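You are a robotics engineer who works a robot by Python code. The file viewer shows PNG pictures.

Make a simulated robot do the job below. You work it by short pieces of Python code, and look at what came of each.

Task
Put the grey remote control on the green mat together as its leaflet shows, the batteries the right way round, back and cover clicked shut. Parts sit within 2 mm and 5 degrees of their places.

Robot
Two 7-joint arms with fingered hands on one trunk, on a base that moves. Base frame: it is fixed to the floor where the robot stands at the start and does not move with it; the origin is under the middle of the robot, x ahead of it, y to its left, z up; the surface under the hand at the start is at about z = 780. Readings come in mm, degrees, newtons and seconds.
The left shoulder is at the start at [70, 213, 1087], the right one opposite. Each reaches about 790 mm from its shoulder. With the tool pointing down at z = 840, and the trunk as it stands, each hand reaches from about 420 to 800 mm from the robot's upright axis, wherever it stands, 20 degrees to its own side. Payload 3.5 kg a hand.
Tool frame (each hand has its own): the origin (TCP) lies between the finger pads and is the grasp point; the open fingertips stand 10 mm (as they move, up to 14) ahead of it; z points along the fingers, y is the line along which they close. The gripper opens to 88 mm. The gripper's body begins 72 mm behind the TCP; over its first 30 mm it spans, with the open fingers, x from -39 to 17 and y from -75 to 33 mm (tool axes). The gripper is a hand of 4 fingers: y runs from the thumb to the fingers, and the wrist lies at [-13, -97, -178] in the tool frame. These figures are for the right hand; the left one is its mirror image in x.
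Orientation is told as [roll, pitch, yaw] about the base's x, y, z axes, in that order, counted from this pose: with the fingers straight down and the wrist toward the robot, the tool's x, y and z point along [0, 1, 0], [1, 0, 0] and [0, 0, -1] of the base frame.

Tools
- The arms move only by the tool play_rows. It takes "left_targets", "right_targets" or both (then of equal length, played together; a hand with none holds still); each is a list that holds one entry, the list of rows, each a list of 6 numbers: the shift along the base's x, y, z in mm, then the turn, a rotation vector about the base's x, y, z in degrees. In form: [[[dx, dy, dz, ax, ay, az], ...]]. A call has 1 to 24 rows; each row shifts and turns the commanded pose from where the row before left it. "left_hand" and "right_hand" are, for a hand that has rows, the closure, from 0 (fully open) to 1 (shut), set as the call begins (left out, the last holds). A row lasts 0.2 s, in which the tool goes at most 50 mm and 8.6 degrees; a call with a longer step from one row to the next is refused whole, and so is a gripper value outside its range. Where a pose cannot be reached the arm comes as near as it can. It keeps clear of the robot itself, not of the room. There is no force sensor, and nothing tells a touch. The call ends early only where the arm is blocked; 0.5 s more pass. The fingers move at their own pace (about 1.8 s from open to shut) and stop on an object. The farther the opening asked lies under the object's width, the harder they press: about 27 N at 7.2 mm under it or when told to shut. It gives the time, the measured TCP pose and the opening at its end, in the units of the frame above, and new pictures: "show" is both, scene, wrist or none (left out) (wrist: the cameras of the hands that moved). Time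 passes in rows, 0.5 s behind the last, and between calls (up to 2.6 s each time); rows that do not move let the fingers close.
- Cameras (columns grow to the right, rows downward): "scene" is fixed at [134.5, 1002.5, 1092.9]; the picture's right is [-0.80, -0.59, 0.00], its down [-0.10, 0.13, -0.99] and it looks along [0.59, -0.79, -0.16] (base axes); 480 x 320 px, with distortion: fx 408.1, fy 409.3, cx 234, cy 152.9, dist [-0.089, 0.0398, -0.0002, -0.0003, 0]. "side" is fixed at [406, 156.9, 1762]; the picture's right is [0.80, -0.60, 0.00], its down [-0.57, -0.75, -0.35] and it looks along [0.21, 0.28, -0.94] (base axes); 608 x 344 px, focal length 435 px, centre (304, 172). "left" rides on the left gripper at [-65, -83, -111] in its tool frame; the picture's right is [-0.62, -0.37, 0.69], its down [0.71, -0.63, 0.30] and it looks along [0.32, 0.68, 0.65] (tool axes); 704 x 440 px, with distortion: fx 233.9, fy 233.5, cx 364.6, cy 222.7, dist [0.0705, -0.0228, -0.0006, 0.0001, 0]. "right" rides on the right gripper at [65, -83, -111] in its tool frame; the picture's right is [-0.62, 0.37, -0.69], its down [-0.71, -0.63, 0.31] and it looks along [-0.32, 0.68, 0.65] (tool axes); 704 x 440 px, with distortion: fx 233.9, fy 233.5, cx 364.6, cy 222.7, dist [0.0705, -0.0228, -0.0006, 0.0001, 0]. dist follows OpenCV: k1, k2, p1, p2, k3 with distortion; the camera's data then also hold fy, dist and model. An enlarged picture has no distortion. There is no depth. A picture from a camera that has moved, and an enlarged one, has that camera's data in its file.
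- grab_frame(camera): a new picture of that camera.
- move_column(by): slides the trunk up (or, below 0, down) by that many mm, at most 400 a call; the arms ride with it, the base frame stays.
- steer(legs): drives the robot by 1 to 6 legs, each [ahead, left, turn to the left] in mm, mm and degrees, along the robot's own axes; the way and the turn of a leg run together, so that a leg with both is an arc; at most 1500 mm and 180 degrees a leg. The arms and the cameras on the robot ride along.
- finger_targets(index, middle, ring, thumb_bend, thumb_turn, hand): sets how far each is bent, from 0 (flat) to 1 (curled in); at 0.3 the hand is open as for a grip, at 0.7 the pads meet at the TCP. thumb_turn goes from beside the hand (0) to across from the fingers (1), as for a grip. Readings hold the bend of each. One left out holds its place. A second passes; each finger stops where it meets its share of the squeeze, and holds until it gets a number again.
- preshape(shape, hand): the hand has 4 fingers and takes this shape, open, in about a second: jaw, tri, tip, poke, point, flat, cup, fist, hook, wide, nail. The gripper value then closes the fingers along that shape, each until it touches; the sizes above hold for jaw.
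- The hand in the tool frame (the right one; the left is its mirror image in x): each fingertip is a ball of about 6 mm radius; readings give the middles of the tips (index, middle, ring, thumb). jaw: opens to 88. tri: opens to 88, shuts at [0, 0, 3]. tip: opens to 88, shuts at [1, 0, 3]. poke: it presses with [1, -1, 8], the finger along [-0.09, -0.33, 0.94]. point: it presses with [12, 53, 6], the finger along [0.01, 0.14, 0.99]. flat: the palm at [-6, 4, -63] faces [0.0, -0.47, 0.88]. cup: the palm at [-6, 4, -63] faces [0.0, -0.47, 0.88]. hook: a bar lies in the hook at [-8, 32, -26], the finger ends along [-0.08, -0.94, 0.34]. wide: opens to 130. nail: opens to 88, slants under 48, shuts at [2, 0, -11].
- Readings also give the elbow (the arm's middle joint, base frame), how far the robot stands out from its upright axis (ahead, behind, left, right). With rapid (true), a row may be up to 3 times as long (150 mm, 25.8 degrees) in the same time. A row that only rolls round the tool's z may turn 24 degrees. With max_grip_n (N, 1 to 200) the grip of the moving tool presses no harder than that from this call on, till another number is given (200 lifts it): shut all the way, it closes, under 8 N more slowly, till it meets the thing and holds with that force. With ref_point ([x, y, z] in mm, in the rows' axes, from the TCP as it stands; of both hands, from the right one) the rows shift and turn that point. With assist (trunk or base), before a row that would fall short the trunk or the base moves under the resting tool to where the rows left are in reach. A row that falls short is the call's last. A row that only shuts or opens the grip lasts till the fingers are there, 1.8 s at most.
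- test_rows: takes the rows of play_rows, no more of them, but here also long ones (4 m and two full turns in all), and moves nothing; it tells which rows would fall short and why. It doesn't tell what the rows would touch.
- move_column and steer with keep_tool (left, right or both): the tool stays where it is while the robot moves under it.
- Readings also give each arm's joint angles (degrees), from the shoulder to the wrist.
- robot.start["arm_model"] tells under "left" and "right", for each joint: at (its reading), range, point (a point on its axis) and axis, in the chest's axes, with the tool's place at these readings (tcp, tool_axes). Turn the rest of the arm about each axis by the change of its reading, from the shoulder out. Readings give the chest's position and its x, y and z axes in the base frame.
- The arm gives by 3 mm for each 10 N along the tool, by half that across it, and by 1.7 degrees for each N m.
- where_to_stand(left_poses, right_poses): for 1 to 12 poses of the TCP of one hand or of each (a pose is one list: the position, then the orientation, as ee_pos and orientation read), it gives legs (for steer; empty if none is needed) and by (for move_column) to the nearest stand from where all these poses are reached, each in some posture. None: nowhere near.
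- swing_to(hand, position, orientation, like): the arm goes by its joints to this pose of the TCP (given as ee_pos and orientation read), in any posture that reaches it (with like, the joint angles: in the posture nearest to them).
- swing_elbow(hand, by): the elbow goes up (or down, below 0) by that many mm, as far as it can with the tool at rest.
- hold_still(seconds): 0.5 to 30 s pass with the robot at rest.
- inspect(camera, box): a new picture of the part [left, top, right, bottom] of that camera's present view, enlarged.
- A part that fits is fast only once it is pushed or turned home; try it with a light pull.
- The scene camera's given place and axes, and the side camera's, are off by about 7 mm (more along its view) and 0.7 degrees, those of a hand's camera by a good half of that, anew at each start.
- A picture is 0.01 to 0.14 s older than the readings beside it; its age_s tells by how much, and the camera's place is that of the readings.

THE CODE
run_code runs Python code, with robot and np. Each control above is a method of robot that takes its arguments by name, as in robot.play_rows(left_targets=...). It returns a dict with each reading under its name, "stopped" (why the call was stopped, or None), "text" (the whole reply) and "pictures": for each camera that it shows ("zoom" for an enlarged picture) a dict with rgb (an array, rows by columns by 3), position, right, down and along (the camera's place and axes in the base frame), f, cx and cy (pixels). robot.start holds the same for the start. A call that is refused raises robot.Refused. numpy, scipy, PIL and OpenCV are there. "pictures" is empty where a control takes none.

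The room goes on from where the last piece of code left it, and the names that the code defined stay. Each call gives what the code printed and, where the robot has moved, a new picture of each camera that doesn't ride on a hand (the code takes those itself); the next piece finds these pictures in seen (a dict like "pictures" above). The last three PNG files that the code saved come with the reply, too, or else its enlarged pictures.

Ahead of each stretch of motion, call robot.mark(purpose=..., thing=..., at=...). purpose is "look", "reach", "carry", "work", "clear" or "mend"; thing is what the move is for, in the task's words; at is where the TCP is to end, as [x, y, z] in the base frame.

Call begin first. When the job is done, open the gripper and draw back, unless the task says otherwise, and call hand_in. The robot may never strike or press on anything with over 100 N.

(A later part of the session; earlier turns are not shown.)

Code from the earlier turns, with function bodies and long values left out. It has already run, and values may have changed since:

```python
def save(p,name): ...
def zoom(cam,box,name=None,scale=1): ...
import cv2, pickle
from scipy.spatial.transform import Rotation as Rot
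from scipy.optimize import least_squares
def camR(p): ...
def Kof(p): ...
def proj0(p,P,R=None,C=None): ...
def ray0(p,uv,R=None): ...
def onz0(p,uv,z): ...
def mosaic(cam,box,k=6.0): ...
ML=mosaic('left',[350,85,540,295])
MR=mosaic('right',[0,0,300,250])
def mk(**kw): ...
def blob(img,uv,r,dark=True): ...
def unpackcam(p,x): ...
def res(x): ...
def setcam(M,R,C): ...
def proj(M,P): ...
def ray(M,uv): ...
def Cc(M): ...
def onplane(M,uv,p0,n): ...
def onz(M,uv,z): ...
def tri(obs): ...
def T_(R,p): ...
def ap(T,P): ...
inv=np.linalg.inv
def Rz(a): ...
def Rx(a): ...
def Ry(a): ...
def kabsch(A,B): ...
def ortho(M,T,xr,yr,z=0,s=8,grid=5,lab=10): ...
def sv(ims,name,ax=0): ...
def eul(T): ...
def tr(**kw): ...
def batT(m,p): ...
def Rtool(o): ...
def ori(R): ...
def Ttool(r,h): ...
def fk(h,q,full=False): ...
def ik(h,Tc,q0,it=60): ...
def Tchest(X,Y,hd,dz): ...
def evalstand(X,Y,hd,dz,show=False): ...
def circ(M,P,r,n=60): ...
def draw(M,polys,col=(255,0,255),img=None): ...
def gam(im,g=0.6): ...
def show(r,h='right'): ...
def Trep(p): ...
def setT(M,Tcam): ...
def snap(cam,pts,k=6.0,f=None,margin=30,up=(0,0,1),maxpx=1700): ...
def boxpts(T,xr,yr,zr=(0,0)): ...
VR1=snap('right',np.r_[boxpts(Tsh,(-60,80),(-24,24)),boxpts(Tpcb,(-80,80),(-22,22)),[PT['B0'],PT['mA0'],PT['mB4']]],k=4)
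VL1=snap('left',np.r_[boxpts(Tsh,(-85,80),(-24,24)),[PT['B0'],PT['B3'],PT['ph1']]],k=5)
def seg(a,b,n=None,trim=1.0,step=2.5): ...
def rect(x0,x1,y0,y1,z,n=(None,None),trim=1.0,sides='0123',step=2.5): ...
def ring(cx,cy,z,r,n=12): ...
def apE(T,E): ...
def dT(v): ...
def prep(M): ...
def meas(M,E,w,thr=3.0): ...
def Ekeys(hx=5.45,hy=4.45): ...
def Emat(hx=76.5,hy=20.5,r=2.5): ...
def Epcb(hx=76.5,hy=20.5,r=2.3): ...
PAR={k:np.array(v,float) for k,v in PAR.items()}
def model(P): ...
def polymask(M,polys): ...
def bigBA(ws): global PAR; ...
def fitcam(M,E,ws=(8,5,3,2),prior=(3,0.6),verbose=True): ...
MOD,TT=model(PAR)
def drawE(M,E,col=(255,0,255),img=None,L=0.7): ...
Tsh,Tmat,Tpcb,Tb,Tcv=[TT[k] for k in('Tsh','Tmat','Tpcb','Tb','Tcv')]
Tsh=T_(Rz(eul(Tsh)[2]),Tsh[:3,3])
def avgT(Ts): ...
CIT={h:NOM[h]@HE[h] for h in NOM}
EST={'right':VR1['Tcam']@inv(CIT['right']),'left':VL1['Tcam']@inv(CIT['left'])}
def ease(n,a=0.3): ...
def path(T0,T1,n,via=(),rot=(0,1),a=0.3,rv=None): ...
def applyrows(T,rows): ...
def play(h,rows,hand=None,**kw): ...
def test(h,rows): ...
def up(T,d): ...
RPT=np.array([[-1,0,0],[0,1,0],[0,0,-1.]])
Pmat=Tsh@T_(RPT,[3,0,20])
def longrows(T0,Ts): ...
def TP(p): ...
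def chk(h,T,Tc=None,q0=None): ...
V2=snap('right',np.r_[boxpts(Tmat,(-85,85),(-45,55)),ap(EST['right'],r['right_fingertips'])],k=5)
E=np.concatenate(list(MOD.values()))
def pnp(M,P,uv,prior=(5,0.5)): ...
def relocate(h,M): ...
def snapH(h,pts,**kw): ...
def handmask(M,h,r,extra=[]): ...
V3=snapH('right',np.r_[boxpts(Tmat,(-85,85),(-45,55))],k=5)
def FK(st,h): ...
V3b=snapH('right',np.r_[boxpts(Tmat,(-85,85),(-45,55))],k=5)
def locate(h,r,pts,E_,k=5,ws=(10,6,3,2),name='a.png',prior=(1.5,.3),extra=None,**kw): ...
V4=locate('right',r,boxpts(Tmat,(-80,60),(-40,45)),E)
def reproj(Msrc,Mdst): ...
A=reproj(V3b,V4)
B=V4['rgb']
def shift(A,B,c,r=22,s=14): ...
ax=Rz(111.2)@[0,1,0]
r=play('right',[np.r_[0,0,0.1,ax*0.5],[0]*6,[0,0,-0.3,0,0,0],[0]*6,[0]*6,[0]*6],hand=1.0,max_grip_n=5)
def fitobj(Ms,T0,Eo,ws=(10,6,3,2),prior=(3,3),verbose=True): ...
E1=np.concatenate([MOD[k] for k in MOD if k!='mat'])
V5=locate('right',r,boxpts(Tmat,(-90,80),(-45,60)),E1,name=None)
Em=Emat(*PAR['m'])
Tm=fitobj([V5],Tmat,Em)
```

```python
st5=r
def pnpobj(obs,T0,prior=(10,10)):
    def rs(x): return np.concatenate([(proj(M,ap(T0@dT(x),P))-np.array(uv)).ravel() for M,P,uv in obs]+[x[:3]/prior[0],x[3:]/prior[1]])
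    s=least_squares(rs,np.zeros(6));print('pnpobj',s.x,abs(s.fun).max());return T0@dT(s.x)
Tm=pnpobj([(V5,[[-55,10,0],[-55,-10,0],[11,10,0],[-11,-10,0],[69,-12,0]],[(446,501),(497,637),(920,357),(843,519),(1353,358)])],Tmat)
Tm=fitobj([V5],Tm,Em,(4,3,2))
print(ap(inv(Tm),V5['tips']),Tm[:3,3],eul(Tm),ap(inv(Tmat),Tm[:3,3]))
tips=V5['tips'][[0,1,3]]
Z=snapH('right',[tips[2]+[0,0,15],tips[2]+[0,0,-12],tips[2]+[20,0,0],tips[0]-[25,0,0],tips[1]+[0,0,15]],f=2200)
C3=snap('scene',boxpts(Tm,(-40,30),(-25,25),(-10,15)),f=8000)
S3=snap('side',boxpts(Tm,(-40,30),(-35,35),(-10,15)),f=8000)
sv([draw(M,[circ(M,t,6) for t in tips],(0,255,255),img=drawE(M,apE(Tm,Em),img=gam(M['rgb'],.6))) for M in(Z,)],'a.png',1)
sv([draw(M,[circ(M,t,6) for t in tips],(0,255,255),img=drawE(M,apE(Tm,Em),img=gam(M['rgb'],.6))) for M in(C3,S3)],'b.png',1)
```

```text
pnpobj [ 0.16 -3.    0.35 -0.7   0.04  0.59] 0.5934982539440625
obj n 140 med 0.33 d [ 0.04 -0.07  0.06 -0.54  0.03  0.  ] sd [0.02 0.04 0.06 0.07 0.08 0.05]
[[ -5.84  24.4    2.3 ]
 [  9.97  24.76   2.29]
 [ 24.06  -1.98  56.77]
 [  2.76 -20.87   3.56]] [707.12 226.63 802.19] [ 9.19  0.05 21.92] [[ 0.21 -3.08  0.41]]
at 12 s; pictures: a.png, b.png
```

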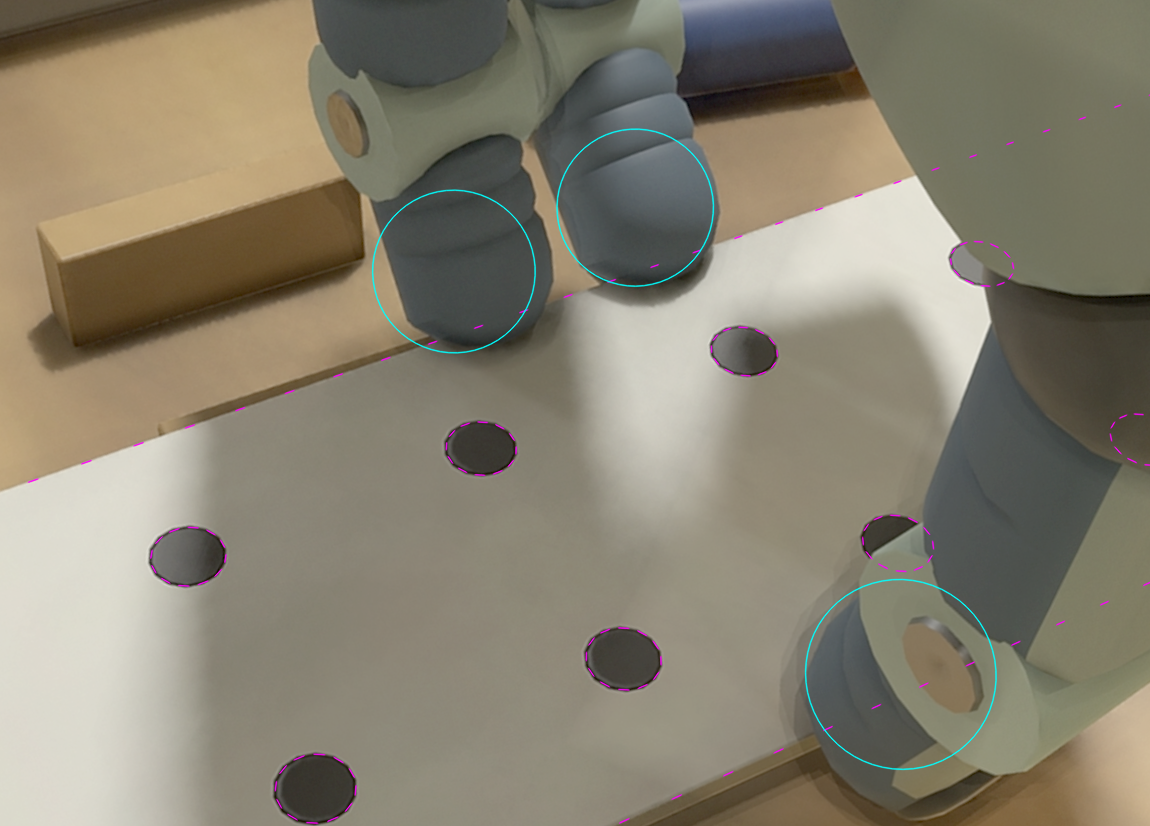

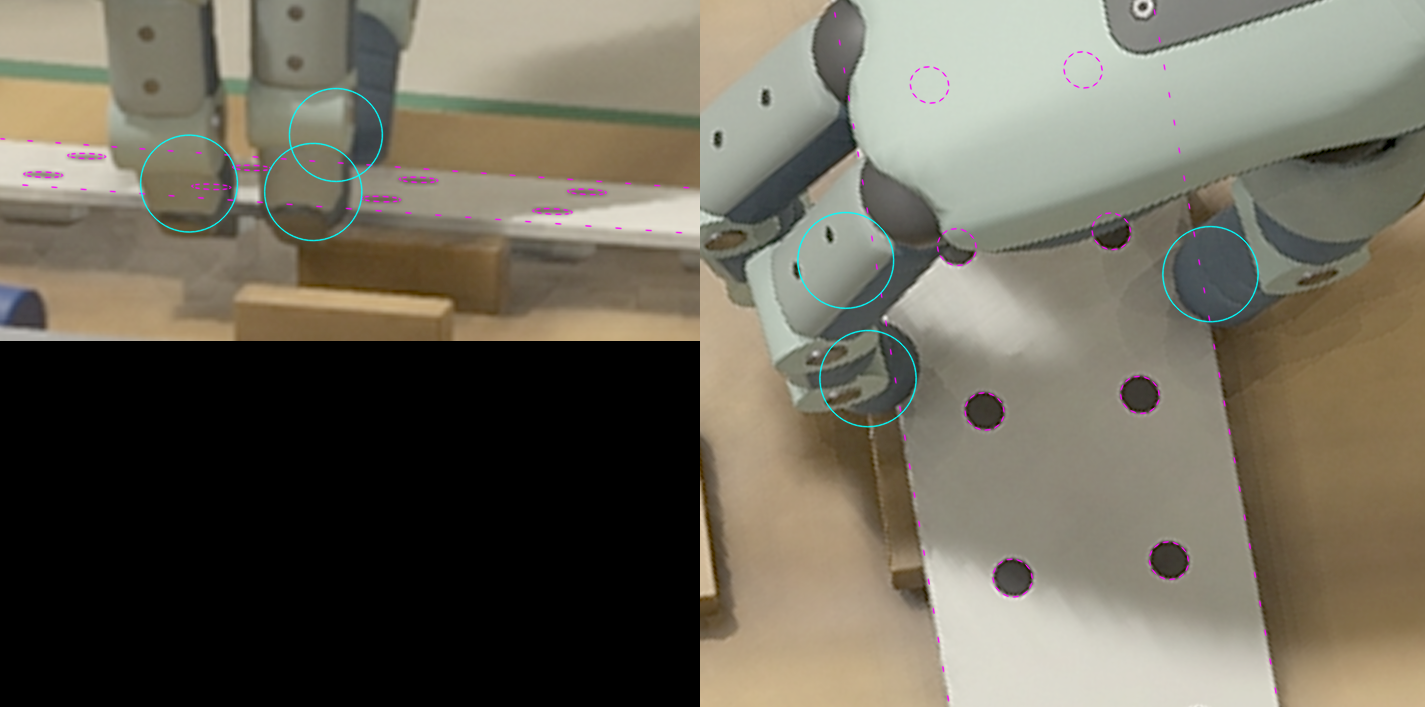

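```python
Hm0=inv(EST['right'])@Tm;print(Hm0[:3,3],Rot.from_matrix(RPT.T@Hm0[:3,:3]).as_euler('xyz',degrees=True))
robot.mark(purpose='carry',thing='key mat into the front shell',at=Pmat[:3,3].round().tolist())
r=play('right',path(EST['right'],up(EST['right'],12),4))
def held(h,r,Hp,Eo,Eenv,pts,name='a.png',ws=(14,8,4,2),**kw):
    M=locate(h,r,pts,Eenv,name=None,**kw);Tp=fitobj([M],EST[h]@Hp,Eo,ws);Hp=inv(EST[h])@Tp
    print('part',Tp[:3,3],eul(Tp),'in hand',Hp[:3,3],Rot.from_matrix(RPT.T@Hp[:3,:3]).as_euler('xyz',degrees=True),'\ntips in part',ap(inv(Tp),M['tips']).round(1).tolist())
    if name: sv(draw(M,[circ(M,t,6) for t in M['tips'][[0,1,3]]],(0,255,255),img=drawE(M,apE(Tp,Eo),(255,255,0),img=drawE(M,Eenv,img=gam(M['rgb'],.7)))),name)
    return M,Tp,Hp
V6,Tm,Hm=held('right',r,Hm0,Em,E1,boxpts(up(Tm,10),(-90,80),(-45,60)))
```

```text
[ 2.74 -3.51  5.35] [ 0.83 -0.04  0.51]
stopped None t 13.9 right [712.9, 230.7, 816.8] [0.2, -8.3, 111.4] open 30.0 bend [0.6, 0.58, 1.0, 0.54, 1.0] 
 tips [[7.1, 17.6, 2.9], [-6.8, 20.4, 3.3], [-20.9, -3.0, -54.3], [0.2, -22.7, 2.1]] 
 q [98.4, 20.9, 44.1, 52.4, 10.6, -67.1, -117.6] chest [129.7, 275.7, 1085.0]
 est [708.7  230.15 819.99] [  0.17  -8.35 111.4 ]
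cam right n 182 med px 0.32 d [-1.19  0.32 -2.99] [0.23 0.37 0.12] sd [0.17 0.07 0.05 0.02 0.04 0.02]
right tool [707.4  231.2  817.83] [  0.11  -8.8  111.37]
 vs commanded [-1.3   1.05 -2.16]  vs FK [-2.75  2.16  0.77]  vs rep [-4.47  0.82  0.47]
obj n 140 med 0.35 d [ 0.25 -0.22 -2.35 -1.36 -2.03 -0.05] sd [0.02 0.04 0.07 0.08 0.09 0.06]
part [705.97 227.99 809.65] [ 8.28 -2.01 21.52] in hand [ 2.48 -3.69  7.71] [-0.53 -2.07  0.46] 
tips in part [[-4.3, 21.3, 5.2], [9.6, 24.0, 4.3], [25.6, -0.1, 61.1], [2.3, -19.1, 5.4]]
at 14 s; pictures: scene, side, a.png
```

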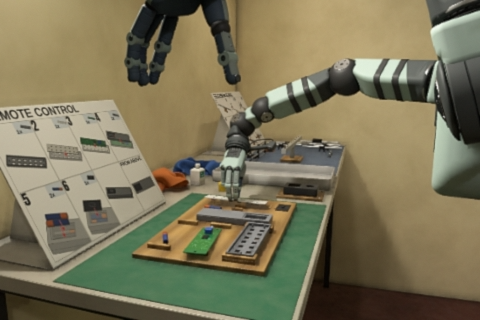

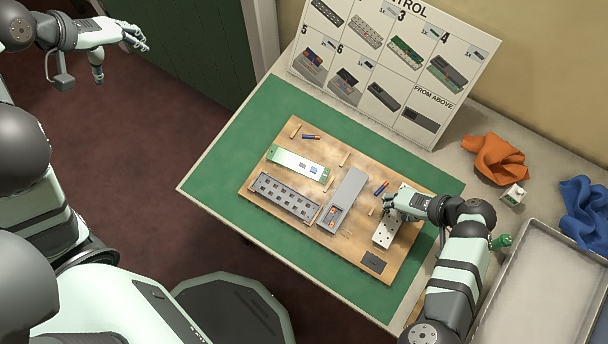

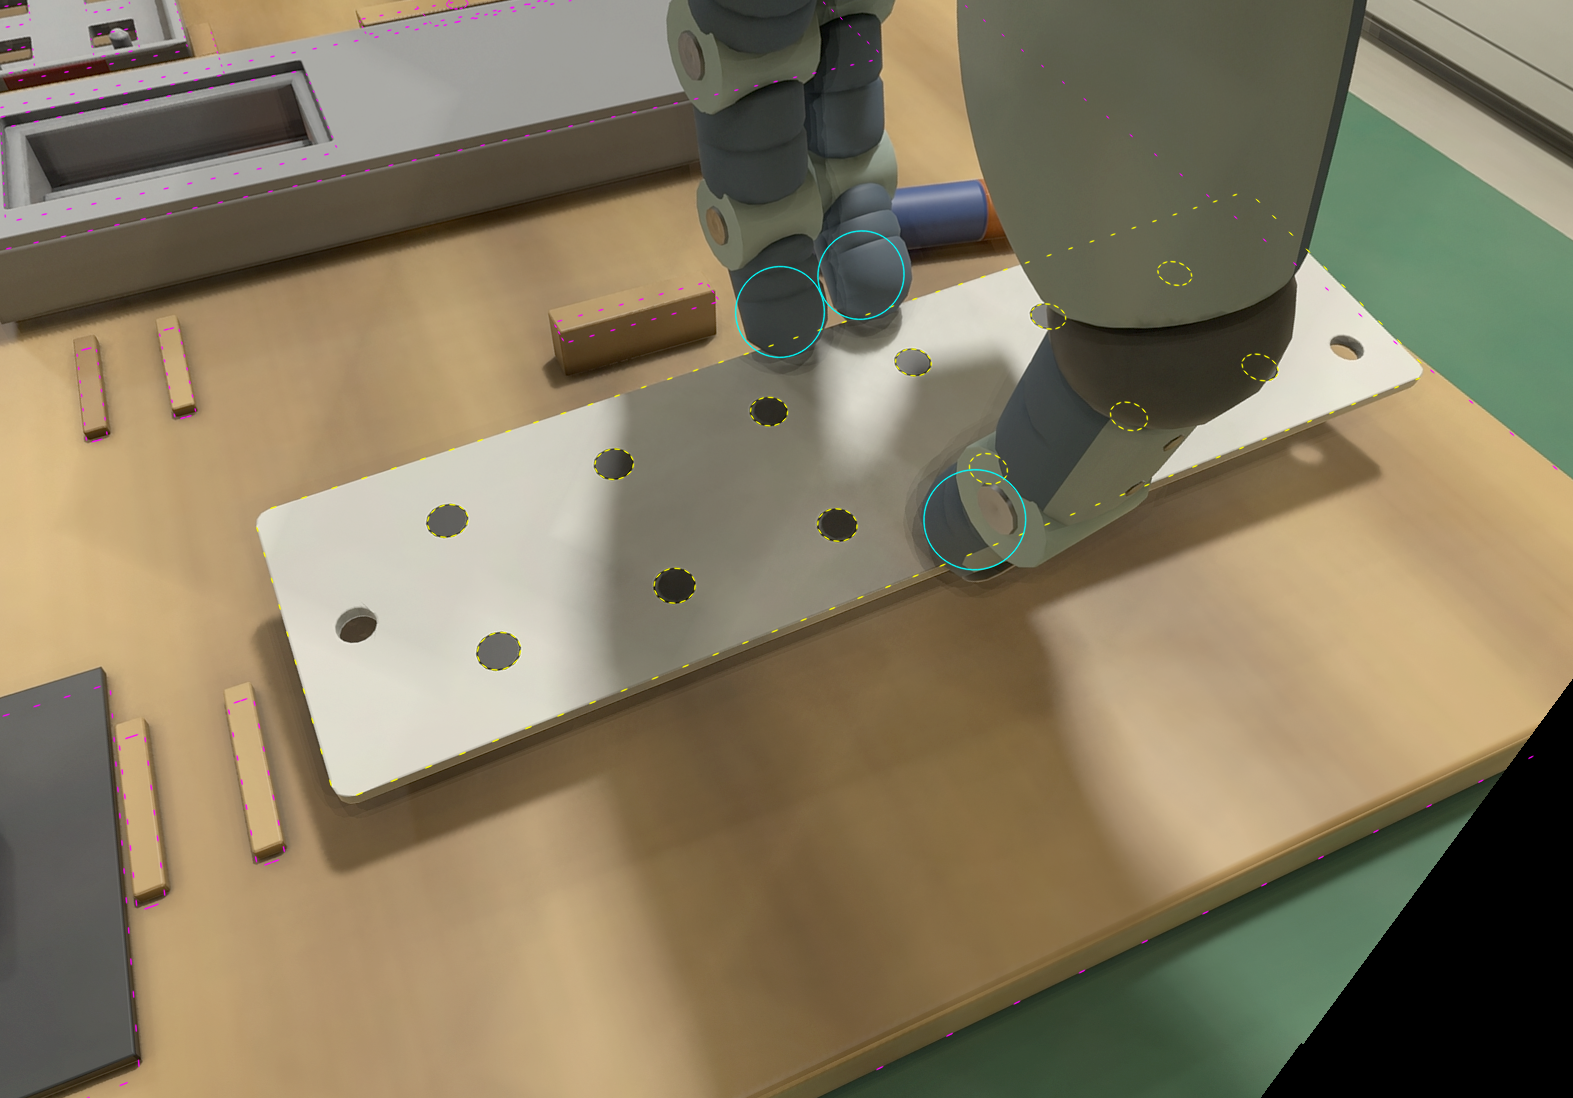

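```python
from scipy.ndimage import maximum_filter
def coarse(M,E_,rng=4.0,step=1.0,sig=2.0):
    prep(M)
    if 'J' not in M:
        gx=[cv2.Sobel(g,cv2.CV_32F,1,0)/8 for g in M['g']];gy=[cv2.Sobel(g,cv2.CV_32F,0,1)/8 for g in M['g']]
        xx=sum(a*a for a in gx)/3;yy=sum(a*a for a in gy)/3;xy=sum(a*b for a,b in zip(gx,gy))/3;m=xx+yy;w=M['ok']/(m+25)
        if 'mask' in M: w=w*~M['mask']
        M['J']=[cv2.GaussianBlur((a*w).astype(np.float32),(0,0),sig) for a in(xx-yy,2*xy)]
    E_=E_[((E_[:,:3]-M['C'])@M['R'][2])>30]
    uv=proj(M,E_[:,:3]);H,W=M['ok'].shape;k=(uv[:,0]>-20)&(uv[:,0]<W+20)&(uv[:,1]>-20)&(uv[:,1]<H+20);E_=E_[k];uv=uv[k]
    t=proj(M,E_[:,:3]+.05*E_[:,3:])-uv;th=np.arctan2(t[:,0],-t[:,1]);c,s=np.cos(2*th),np.sin(2*th)
    def sc(D):
        X=((E_[None,:,:3]+D[:,None,:])-M['C'])@M['R'].T;u=(M['f']*X[...,0]/X[...,2]+M['cx']).astype(int);v=(M['f']*X[...,1]/X[...,2]+M['cy']).astype(int)
        ok=(u>=0)&(u<W)&(v>=0)&(v<H);u=np.clip(u,0,W-1);v=np.clip(v,0,H-1)
        return ((M['J'][0][v,u]*c+M['J'][1][v,u]*s)*ok).sum(1)
    g=np.arange(-rng,rng+.01,step/2);D=np.stack(np.meshgrid(g,g,g),-1).reshape(-1,3);S=sc(D);i=S.argmax()
    far=np.linalg.norm(D-D[i],axis=1)>2.0
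    print(' coarse',D[i],round(S[i],1),'second',round(S[far].max(),1),D[far][S[far].argmax()])
    return D[i]
HEr={h:Rot.from_matrix([(inv(M['Trep'])@M['Tcam'])[:3,:3] for M in Ms]).mean().as_matrix() for h,Ms in(('right',(MR,VR1,V2,V3,V3b,V4,V5)),('left',(ML,VL1)))}
def locate(h,r,pts,E_,k=5,name='a.png',rng=4,**kw):
    M=snapH(h,pts,k=k,**kw);T0=EST[h].copy()
    Tt=T_(M['Trep'][:3,:3]@HEr[h]@CIT[h][:3,:3].T,T0[:3,3]);setT(M,Tt@CIT[h]);handmask(M,h,r)
    if 'occl' in globals() and occl is not None:
        m=M['mask'].astype(np.uint8);cv2.fillConvexPoly(m,cv2.convexHull(proj(M,ap(Tt,occl)).astype(np.int32)),1);M['maskH']=M['mask'];M['mask']=m>0
    d=coarse(M,E_,rng);setT(M,T_(M['Tcam'][:3,:3],M['Tcam'][:3,3]-d))
    fitcam(M,E_,(5,3,2),prior=(1,.15));Te=relocate(h,M);print(' vs commanded',Te[:3,3]-T0[:3,3],' vs rep',M['Tcam'][:3,3]-M['Trep'][:3,3])
    if 'maskH' in M: M['mask']=M['maskH'];M.pop('J')
    M['tips']=ap(Te,np.array(r[h+'_fingertips']))
    if name: sv(draw(M,[circ(M,t,6) for t in M['tips'][[0,1,3]]],(0,255,255),img=drawE(M,E_,img=gam(M['rgb'],.7))),name)
    return M
occl=None
def held(h,r,Hp,Eo,Eenv,pts,name='a.png',size=(77,21,-8,0),ws=(6,4,2),orng=3,prior=(3,3),**kw):
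    global occl
    occl=boxpts(Hp,(-size[0]-2,size[0]+2),(-size[1]-2,size[1]+2),(size[2]-1,size[3]+1))
    try: M=locate(h,r,pts,Eenv,name=None,**kw)
    finally: occl=None
    Tp=EST[h]@Hp;Tp[:3,3]+=coarse(M,apE(Tp,Eo),orng)
    Tp=fitobj([M],Tp,Eo,ws,prior);Hp=inv(EST[h])@Tp
    print('part',Tp[:3,3],eul(Tp),'in hand',Hp[:3,3],Rot.from_matrix(RPT.T@Hp[:3,:3]).as_euler('xyz',degrees=True),'\ntips in part',ap(inv(Tp),M['tips']).round(1).tolist())
    if name: sv(draw(M,[circ(M,t,6) for t in M['tips'][[0,1,3]]],(0,255,255),img=drawE(M,apE(Tp,Eo),(255,255,0),img=drawE(M,Eenv,img=gam(M['rgb'],.7)))),name)
    return M,Tp,Hp
r=robot.hold_still(seconds=1.0);show(r)
V7,Tm,Hm=held('right',r,Hm,Em,E1,boxpts(Tm,(-90,80),(-45,60)))
```

```text
stopped None t 14.9 right [712.9, 230.9, 816.7] [0.2, -8.3, 111.5] open 30.0 bend [0.6, 0.58, 1.0, 0.54, 1.0] 
 tips [[7.1, 17.6, 2.9], [-6.8, 20.4, 3.3], [-20.9, -3.0, -54.3], [0.2, -22.7, 2.1]] 
 q [98.4, 20.9, 44.1, 52.4, 10.6, -67.1, -117.6] chest [129.7, 275.8, 1085.0]
 coarse [-1.   1.   0.5] 127.0 second 112.1 [ 0.  -0.5  1.5]
cam right n 238 med px 0.42 d [-0.3  -0.22 -0.28] [ 0.06  0.1  -0.09] sd [0.12 0.06 0.03 0.01 0.03 0.01]
right tool [708.13 230.2  817.31] [  0.24  -8.49 111.45]
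 vs commanded [ 0.73 -1.   -0.52]  vs rep [-3.52  0.15  0.74]
 coarse [0. 0. 0.] 80.8 second 57.6 [ 0.   1.5 -1.5]
obj n 141 med 0.32 d [ 0.    0.01 -0.    0.02  0.01  0.02] sd [0.02 0.04 0.07 0.08 0.09 0.06]
part [706.7  226.95 809.15] [ 7.99 -1.86 21.66] in hand [ 2.48 -3.68  7.71] [-0.51 -2.06  0.48] 
tips in part [[-4.3, 21.3, 5.2], [9.6, 24.0, 4.3], [25.6, -0.1, 61.1], [2.3, -19.1, 5.4]]
at 15 s; pictures: scene, side, a.png
```

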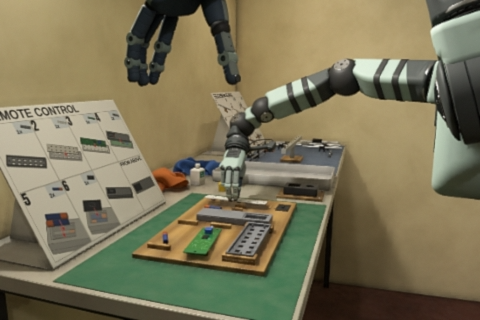

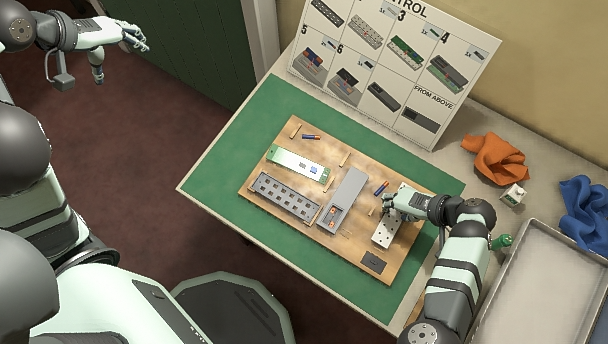

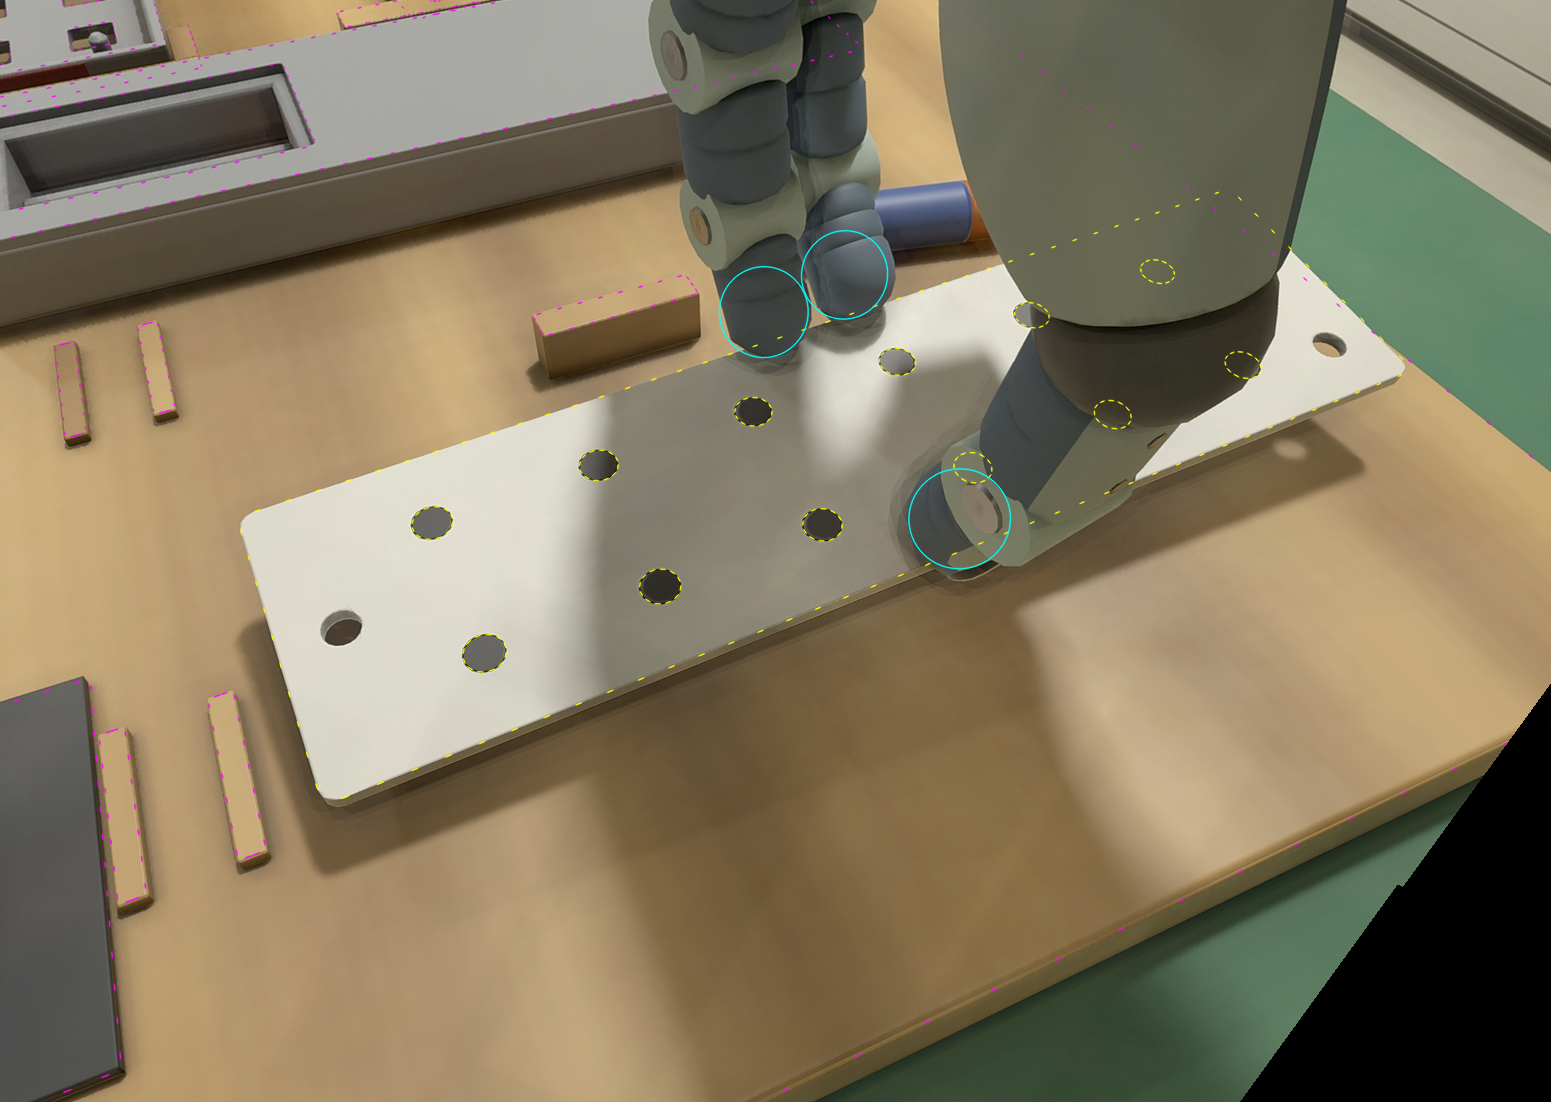

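```python
goal=Tsh@T_(np.eye(3),[0,0,19])@inv(Hm)
print(goal[:3,3],ori(goal[:3,:3]))
p0=EST['right'][:3,3]
rows=path(EST['right'],goal,20,via=[p0+[0,0,60],goal[:3,3]+[10,-10,55]],rot=(0.06,0.92))
test('right',rows)
r=play('right',rows)
E2=np.concatenate([MOD[k] for k in MOD if k not in('mat','keys')])
V8,Tm,Hm=held('right',r,Hm,Em,E2,boxpts(Tsh,(-92,92),(-45,45),(0,20)))
def rel(T,T0=None):
    D=inv(Tsh if T0 is None else T0)@T;print('rel',D[:3,3],eul(D));return D
rel(Tm)
```

```text
[540.94 409.82 829.64] [ 2.06 -0.49 20.26]
every row is in reach
right fingertips at the last pose, as now bent (base frame): [[559.0, 423.0, 825.0], [566.0, 410.0, 825.0], [548.0, 387.0, 881.0], [524.0, 402.0, 826.0]]
stopped None t 20.0 right [544.8, 409.6, 826.6] [2.1, -0.2, 20.4] open 29.7 bend [0.61, 0.57, 1.0, 0.54, 1.0] 
 tips [[7.6, 16.3, 3.1], [-6.8, 20.4, 3.3], [-20.9, -3.0, -54.3], [-0.2, -21.3, 2.2]] 
 q [108.8, -3.8, 68.5, 108.0, 66.8, 26.2, 9.7] chest [127.9, 277.3, 1086.8]
 est [540.94 409.82 829.64] [ 2.06 -0.49 20.26]
 coarse [-1.5  0.   1. ] 135.1 second 100.6 [-1.   0.5 -1. ]
cam right n 261 med px 0.23 d [-0.06  0.2   0.4 ] [-0.08  0.03 -0.11] sd [0.11 0.08 0.03 0.02 0.03 0.01]
right tool [542.35 409.75 829.08] [ 2.   -0.28 20.36]
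 vs commanded [ 1.41 -0.07 -0.56]  vs rep [-1.91 -0.93  0.5 ]
 coarse [ 1.   0.5 -2.5] 60.6 second 56.2 [-0.5  0.5  0. ]
obj n 138 med 0.39 d [-0.06 -0.55  1.97 -0.41 -2.09 -0.25] sd [0.02 0.04 0.07 0.07 0.09 0.05]
part [538.45 411.42 820.91] [ -0.61  -2.15 -69.4 ] in hand [ 2.64 -3.11  8.25] [-0.9  -4.15  0.25] 
tips in part [[-4.5, 19.3, 5.8], [9.9, 23.4, 4.6], [28.0, -0.9, 60.7], [3.2, -18.3, 5.5]]
rel [ 0.4   1.83 17.93] [-0.61 -2.15 -0.14]
at 20 s; pictures: scene, side, a.png
```

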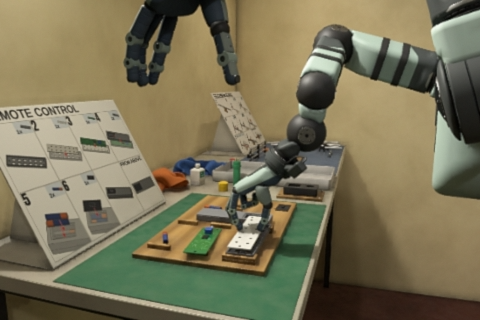

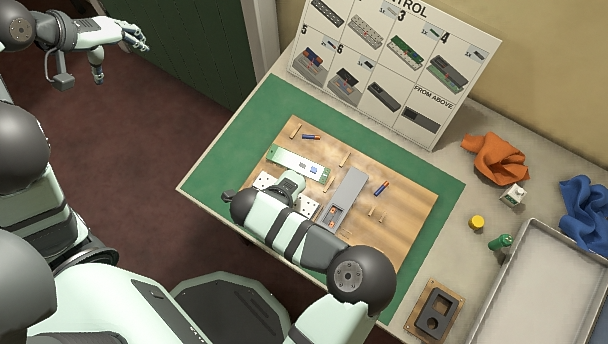

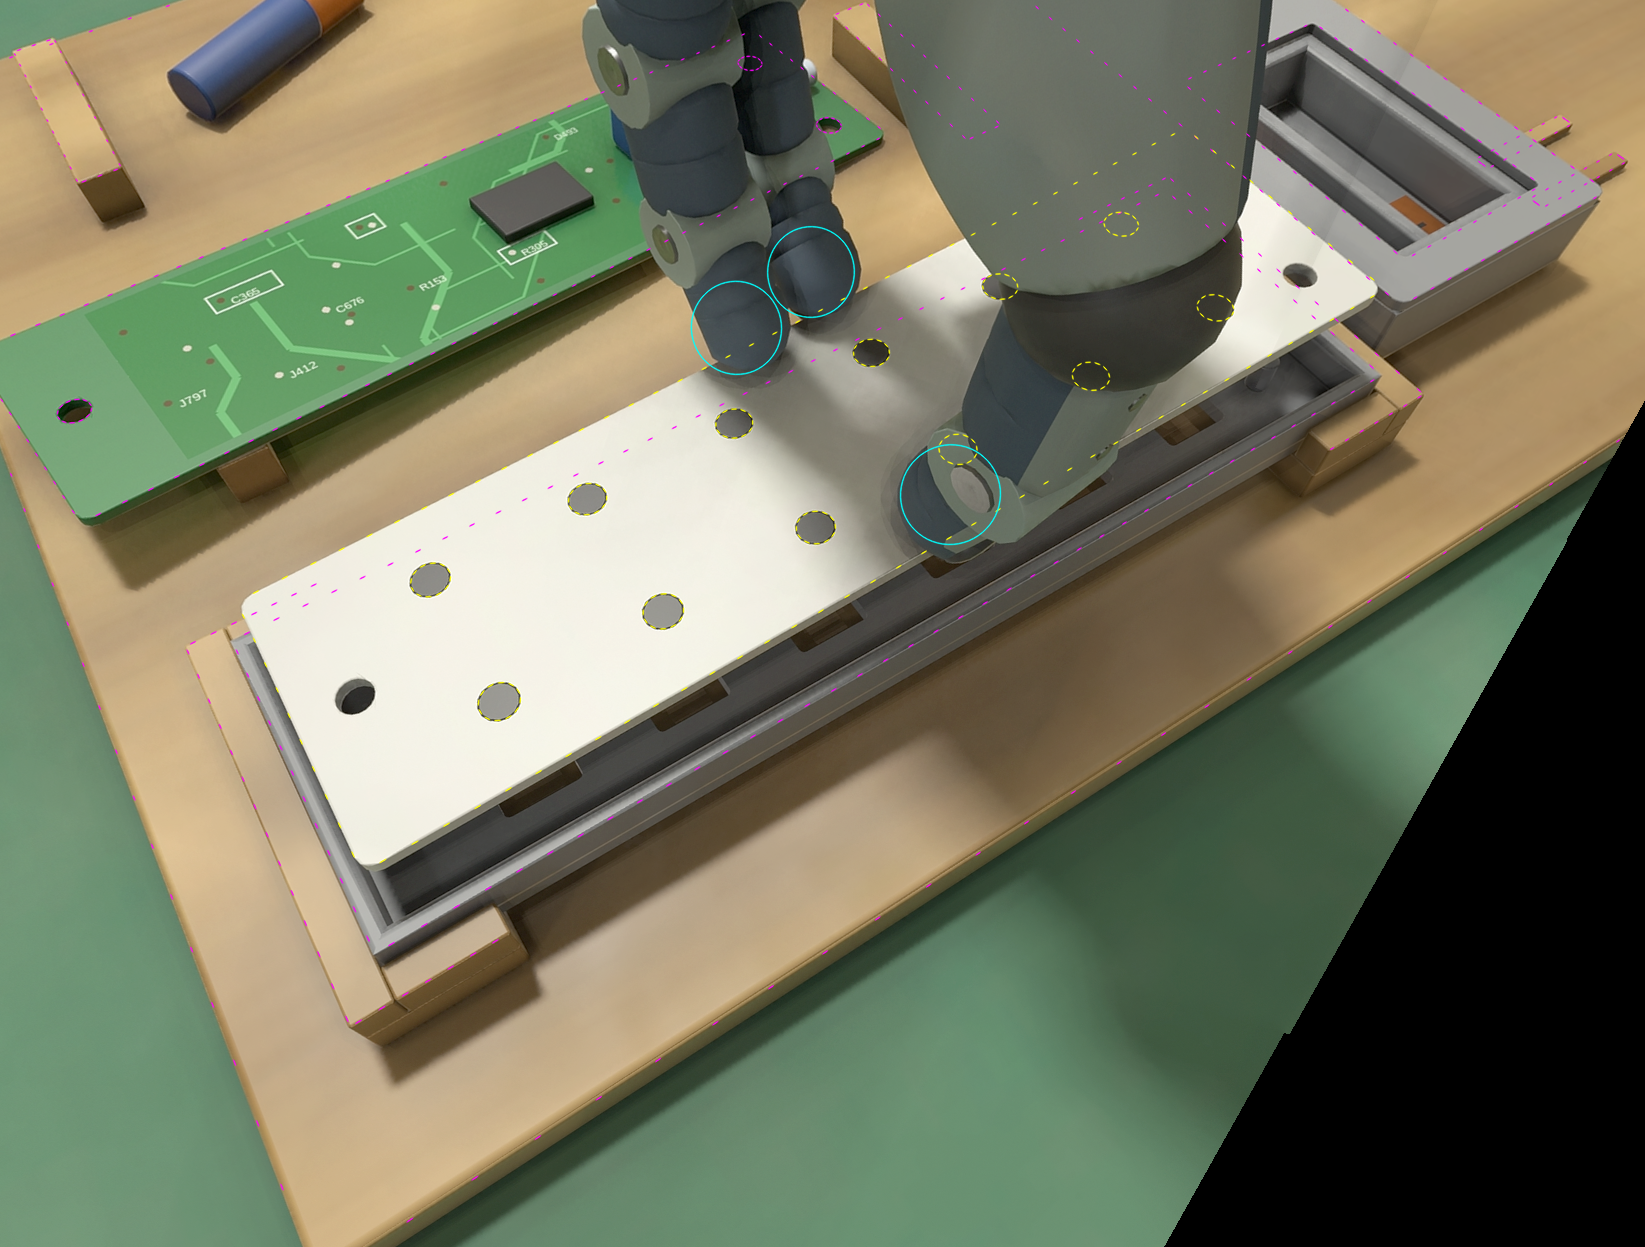

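```python
C4=snap('scene',boxpts(Tsh,(-92,92),(-35,35),(-10,30)),f=4000)
S4=snap('side',boxpts(Tsh,(-92,92),(-35,35),(-10,30)),f=4000)
for M in(C4,S4): 
    fitcam(M,E2,(3,2),prior=(.5,.05))
Tm2=fitobj([V8,C4,S4],Tm,Em,(3,2));rel(Tm2)
sv([drawE(M,apE(Tm,Em),(255,255,0),img=drawE(M,E2,img=gam(M['rgb'],.7))) for M in(C4,S4)],'a.png',1)
```

```text
cam scene n 293 med px 0.33 d [-0.4  -0.34  0.46] [-0.03 -0.03  0.03] sd [0.26 0.22 0.27 0.01 0.01 0.03]
cam side n 223 med px 0.25 d [ 0.57  0.33 -1.13] [-0.02 -0.01 -0.  ] sd [0.53 0.52 0.32 0.03 0.03 0.02]
obj n 508 med 0.3 d [ 0.03 -0.05  0.11  0.    0.03  0.04] sd [0.01 0.01 0.02 0.04 0.02 0.01]
rel [ 0.43  1.79 18.04] [-0.61 -2.12 -0.1 ]
at 20 s; pictures: a.png
```

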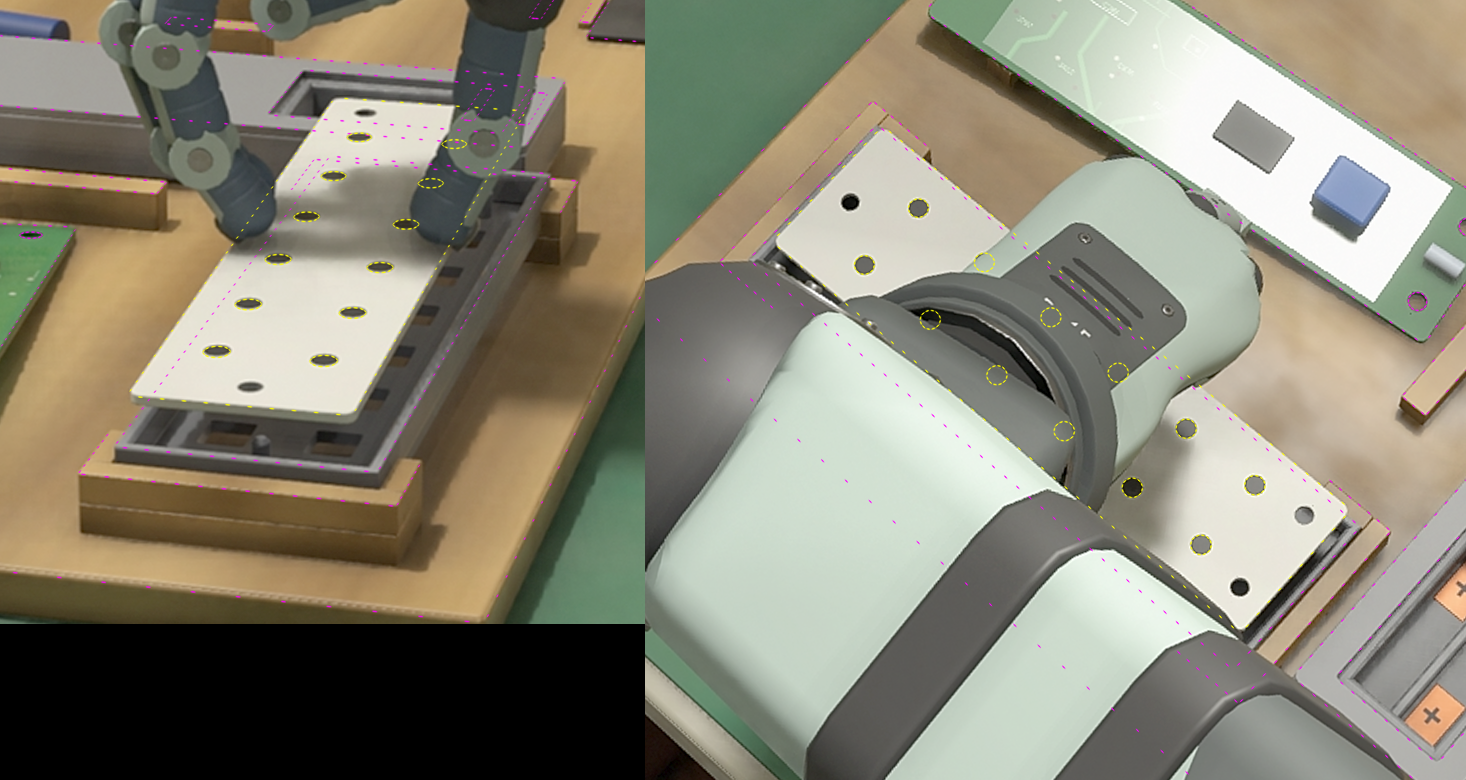

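```python
Hm=inv(EST['right'])@Tm2
goal=Tsh@T_(np.eye(3),[0,0,10.3])@inv(Hm)
r=play('right',path(EST['right'],goal,5,via=[goal[:3,3]+[0,0,4]],rot=(0,.8)))
V9,Tm,Hm=held('right',r,Hm,Em,E2,boxpts(Tsh,(-92,92),(-40,60),(0,12)),rng=3,orng=2);rel(Tm)
```

```text
stopped None t 21.2 right [543.4, 409.1, 819.3] [3.8, -1.0, 20.4] open 29.7 bend [0.61, 0.57, 1.0, 0.54, 1.0] 
 tips [[7.6, 16.3, 3.1], [-6.8, 20.4, 3.3], [-20.9, -3.0, -54.3], [-0.2, -21.3, 2.2]] 
 q [107.5, -2.6, 67.4, 109.4, 64.7, 29.1, 10.0] chest [127.9, 277.2, 1086.8]
 est [540.56 409.22 821.26] [ 4.13 -0.88 20.45]
 coarse [-0.5  1.  -0.5] 119.8 second 98.5 [-2.5 -0.5  1.5]
cam right n 210 med px 0.22 d [-0.04  0.16 -0.39] [ 0.04  0.04 -0.04] sd [0.11 0.07 0.03 0.02 0.03 0.01]
right tool [541.14 408.39 821.47] [ 3.92 -0.98 20.45]
 vs commanded [ 0.59 -0.83  0.22]  vs rep [-2.24 -1.22  1.15]
 coarse [0. 0. 0.] 85.7 second 67.5 [ 1.   0.5 -2. ]
obj n 138 med 0.34 d [-0.04  0.01 -0.1  -0.07 -0.22 -0.03] sd [0.02 0.04 0.07 0.07 0.09 0.05]
part [537.2  410.35 813.39] [  0.02  -0.43 -69.29] in hand [ 2.65 -3.15  8.23] [-0.97 -4.34  0.27] 
tips in part [[-4.5, 19.4, 5.8], [9.9, 23.4, 4.6], [28.2, -1.0, 60.6], [3.2, -18.3, 5.5]]
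rel [ 0.97  0.28 10.4 ] [ 0.02 -0.43 -0.03]
at 21 s; pictures: scene, side, a.png
```

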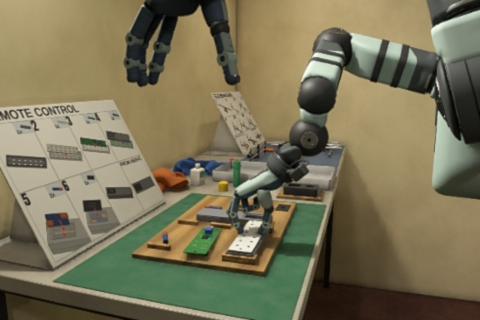

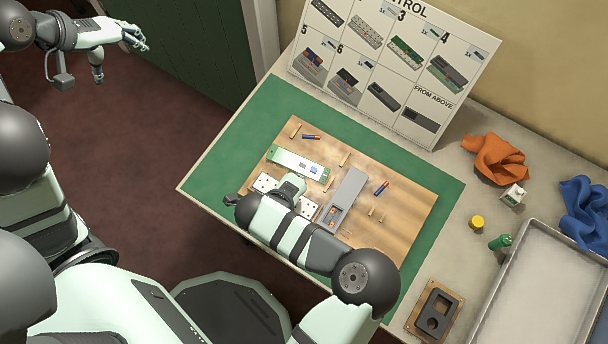

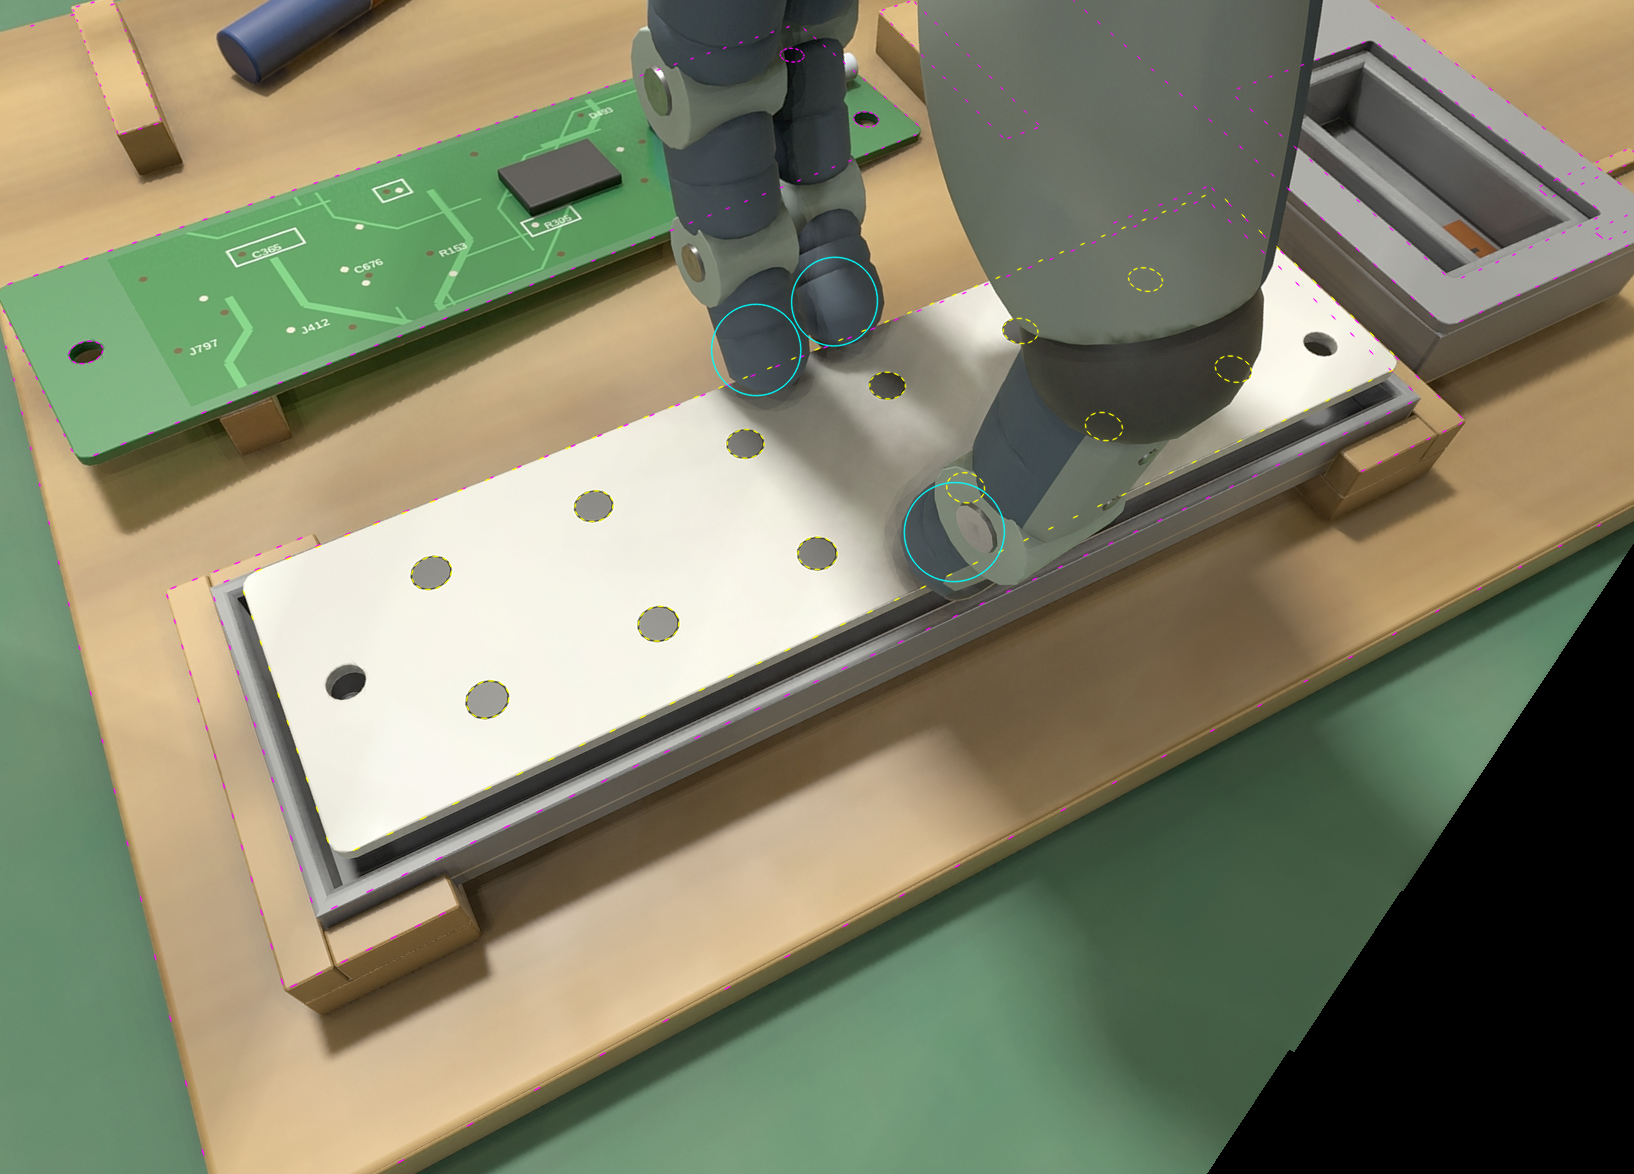

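```python
goal=Tsh@T_(Ry(-0.3),[0,0,8.6])@inv(Hm)
r=play('right',path(EST['right'],goal,3,via=[goal[:3,3]+[0,0,1.5]]))
V10,Tm,Hm=held('right',r,Hm,Em,E2,boxpts(Tsh,(-92,92),(-40,60),(0,12)),rng=2,orng=1.5);rel(Tm)
```

```text
stopped None t 22.2 right [542.5, 409.5, 818.5] [4.3, -0.7, 20.5] open 29.7 bend [0.61, 0.57, 1.0, 0.54, 1.0] 
 tips [[7.6, 16.3, 3.1], [-6.8, 20.4, 3.3], [-20.9, -3.0, -54.3], [-0.2, -21.3, 2.2]] 
 q [107.3, -2.5, 67.4, 109.4, 64.3, 29.2, 9.9] chest [127.9, 277.2, 1086.8]
 est [540.55 409.19 819.66] [ 4.05 -0.96 20.48]
 coarse [-0.5  0.   0. ] 107.7 second 89.9 [-2. -1.  1.]
cam right n 204 med px 0.18 d [-0.16 -0.07  0.69] [-0.05 -0.01 -0.09] sd [0.11 0.07 0.04 0.02 0.03 0.01]
right tool [540.82 408.99 820.32] [ 4.35 -0.77 20.38]
 vs commanded [ 0.27 -0.2   0.66]  vs rep [ 0.54 -0.88  1.13]
 coarse [0. 0. 0.] 91.6 second 59.6 [-1.5  0.   1.5]
obj n 138 med 0.32 d [ 0.01  0.02 -0.03  0.03 -0.04  0.01] sd [0.02 0.04 0.07 0.07 0.08 0.05]
part [536.86 410.99 812.24] [ -0.15  -0.04 -69.34] in hand [ 2.64 -3.12  8.26] [-0.95 -4.38  0.28] 
tips in part [[-4.5, 19.4, 5.8], [9.9, 23.4, 4.6], [28.3, -1.0, 60.6], [3.2, -18.3, 5.5]]
rel [0.24 0.19 9.26] [-0.15 -0.04 -0.08]
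at 22 s; pictures: scene, side, a.png
```

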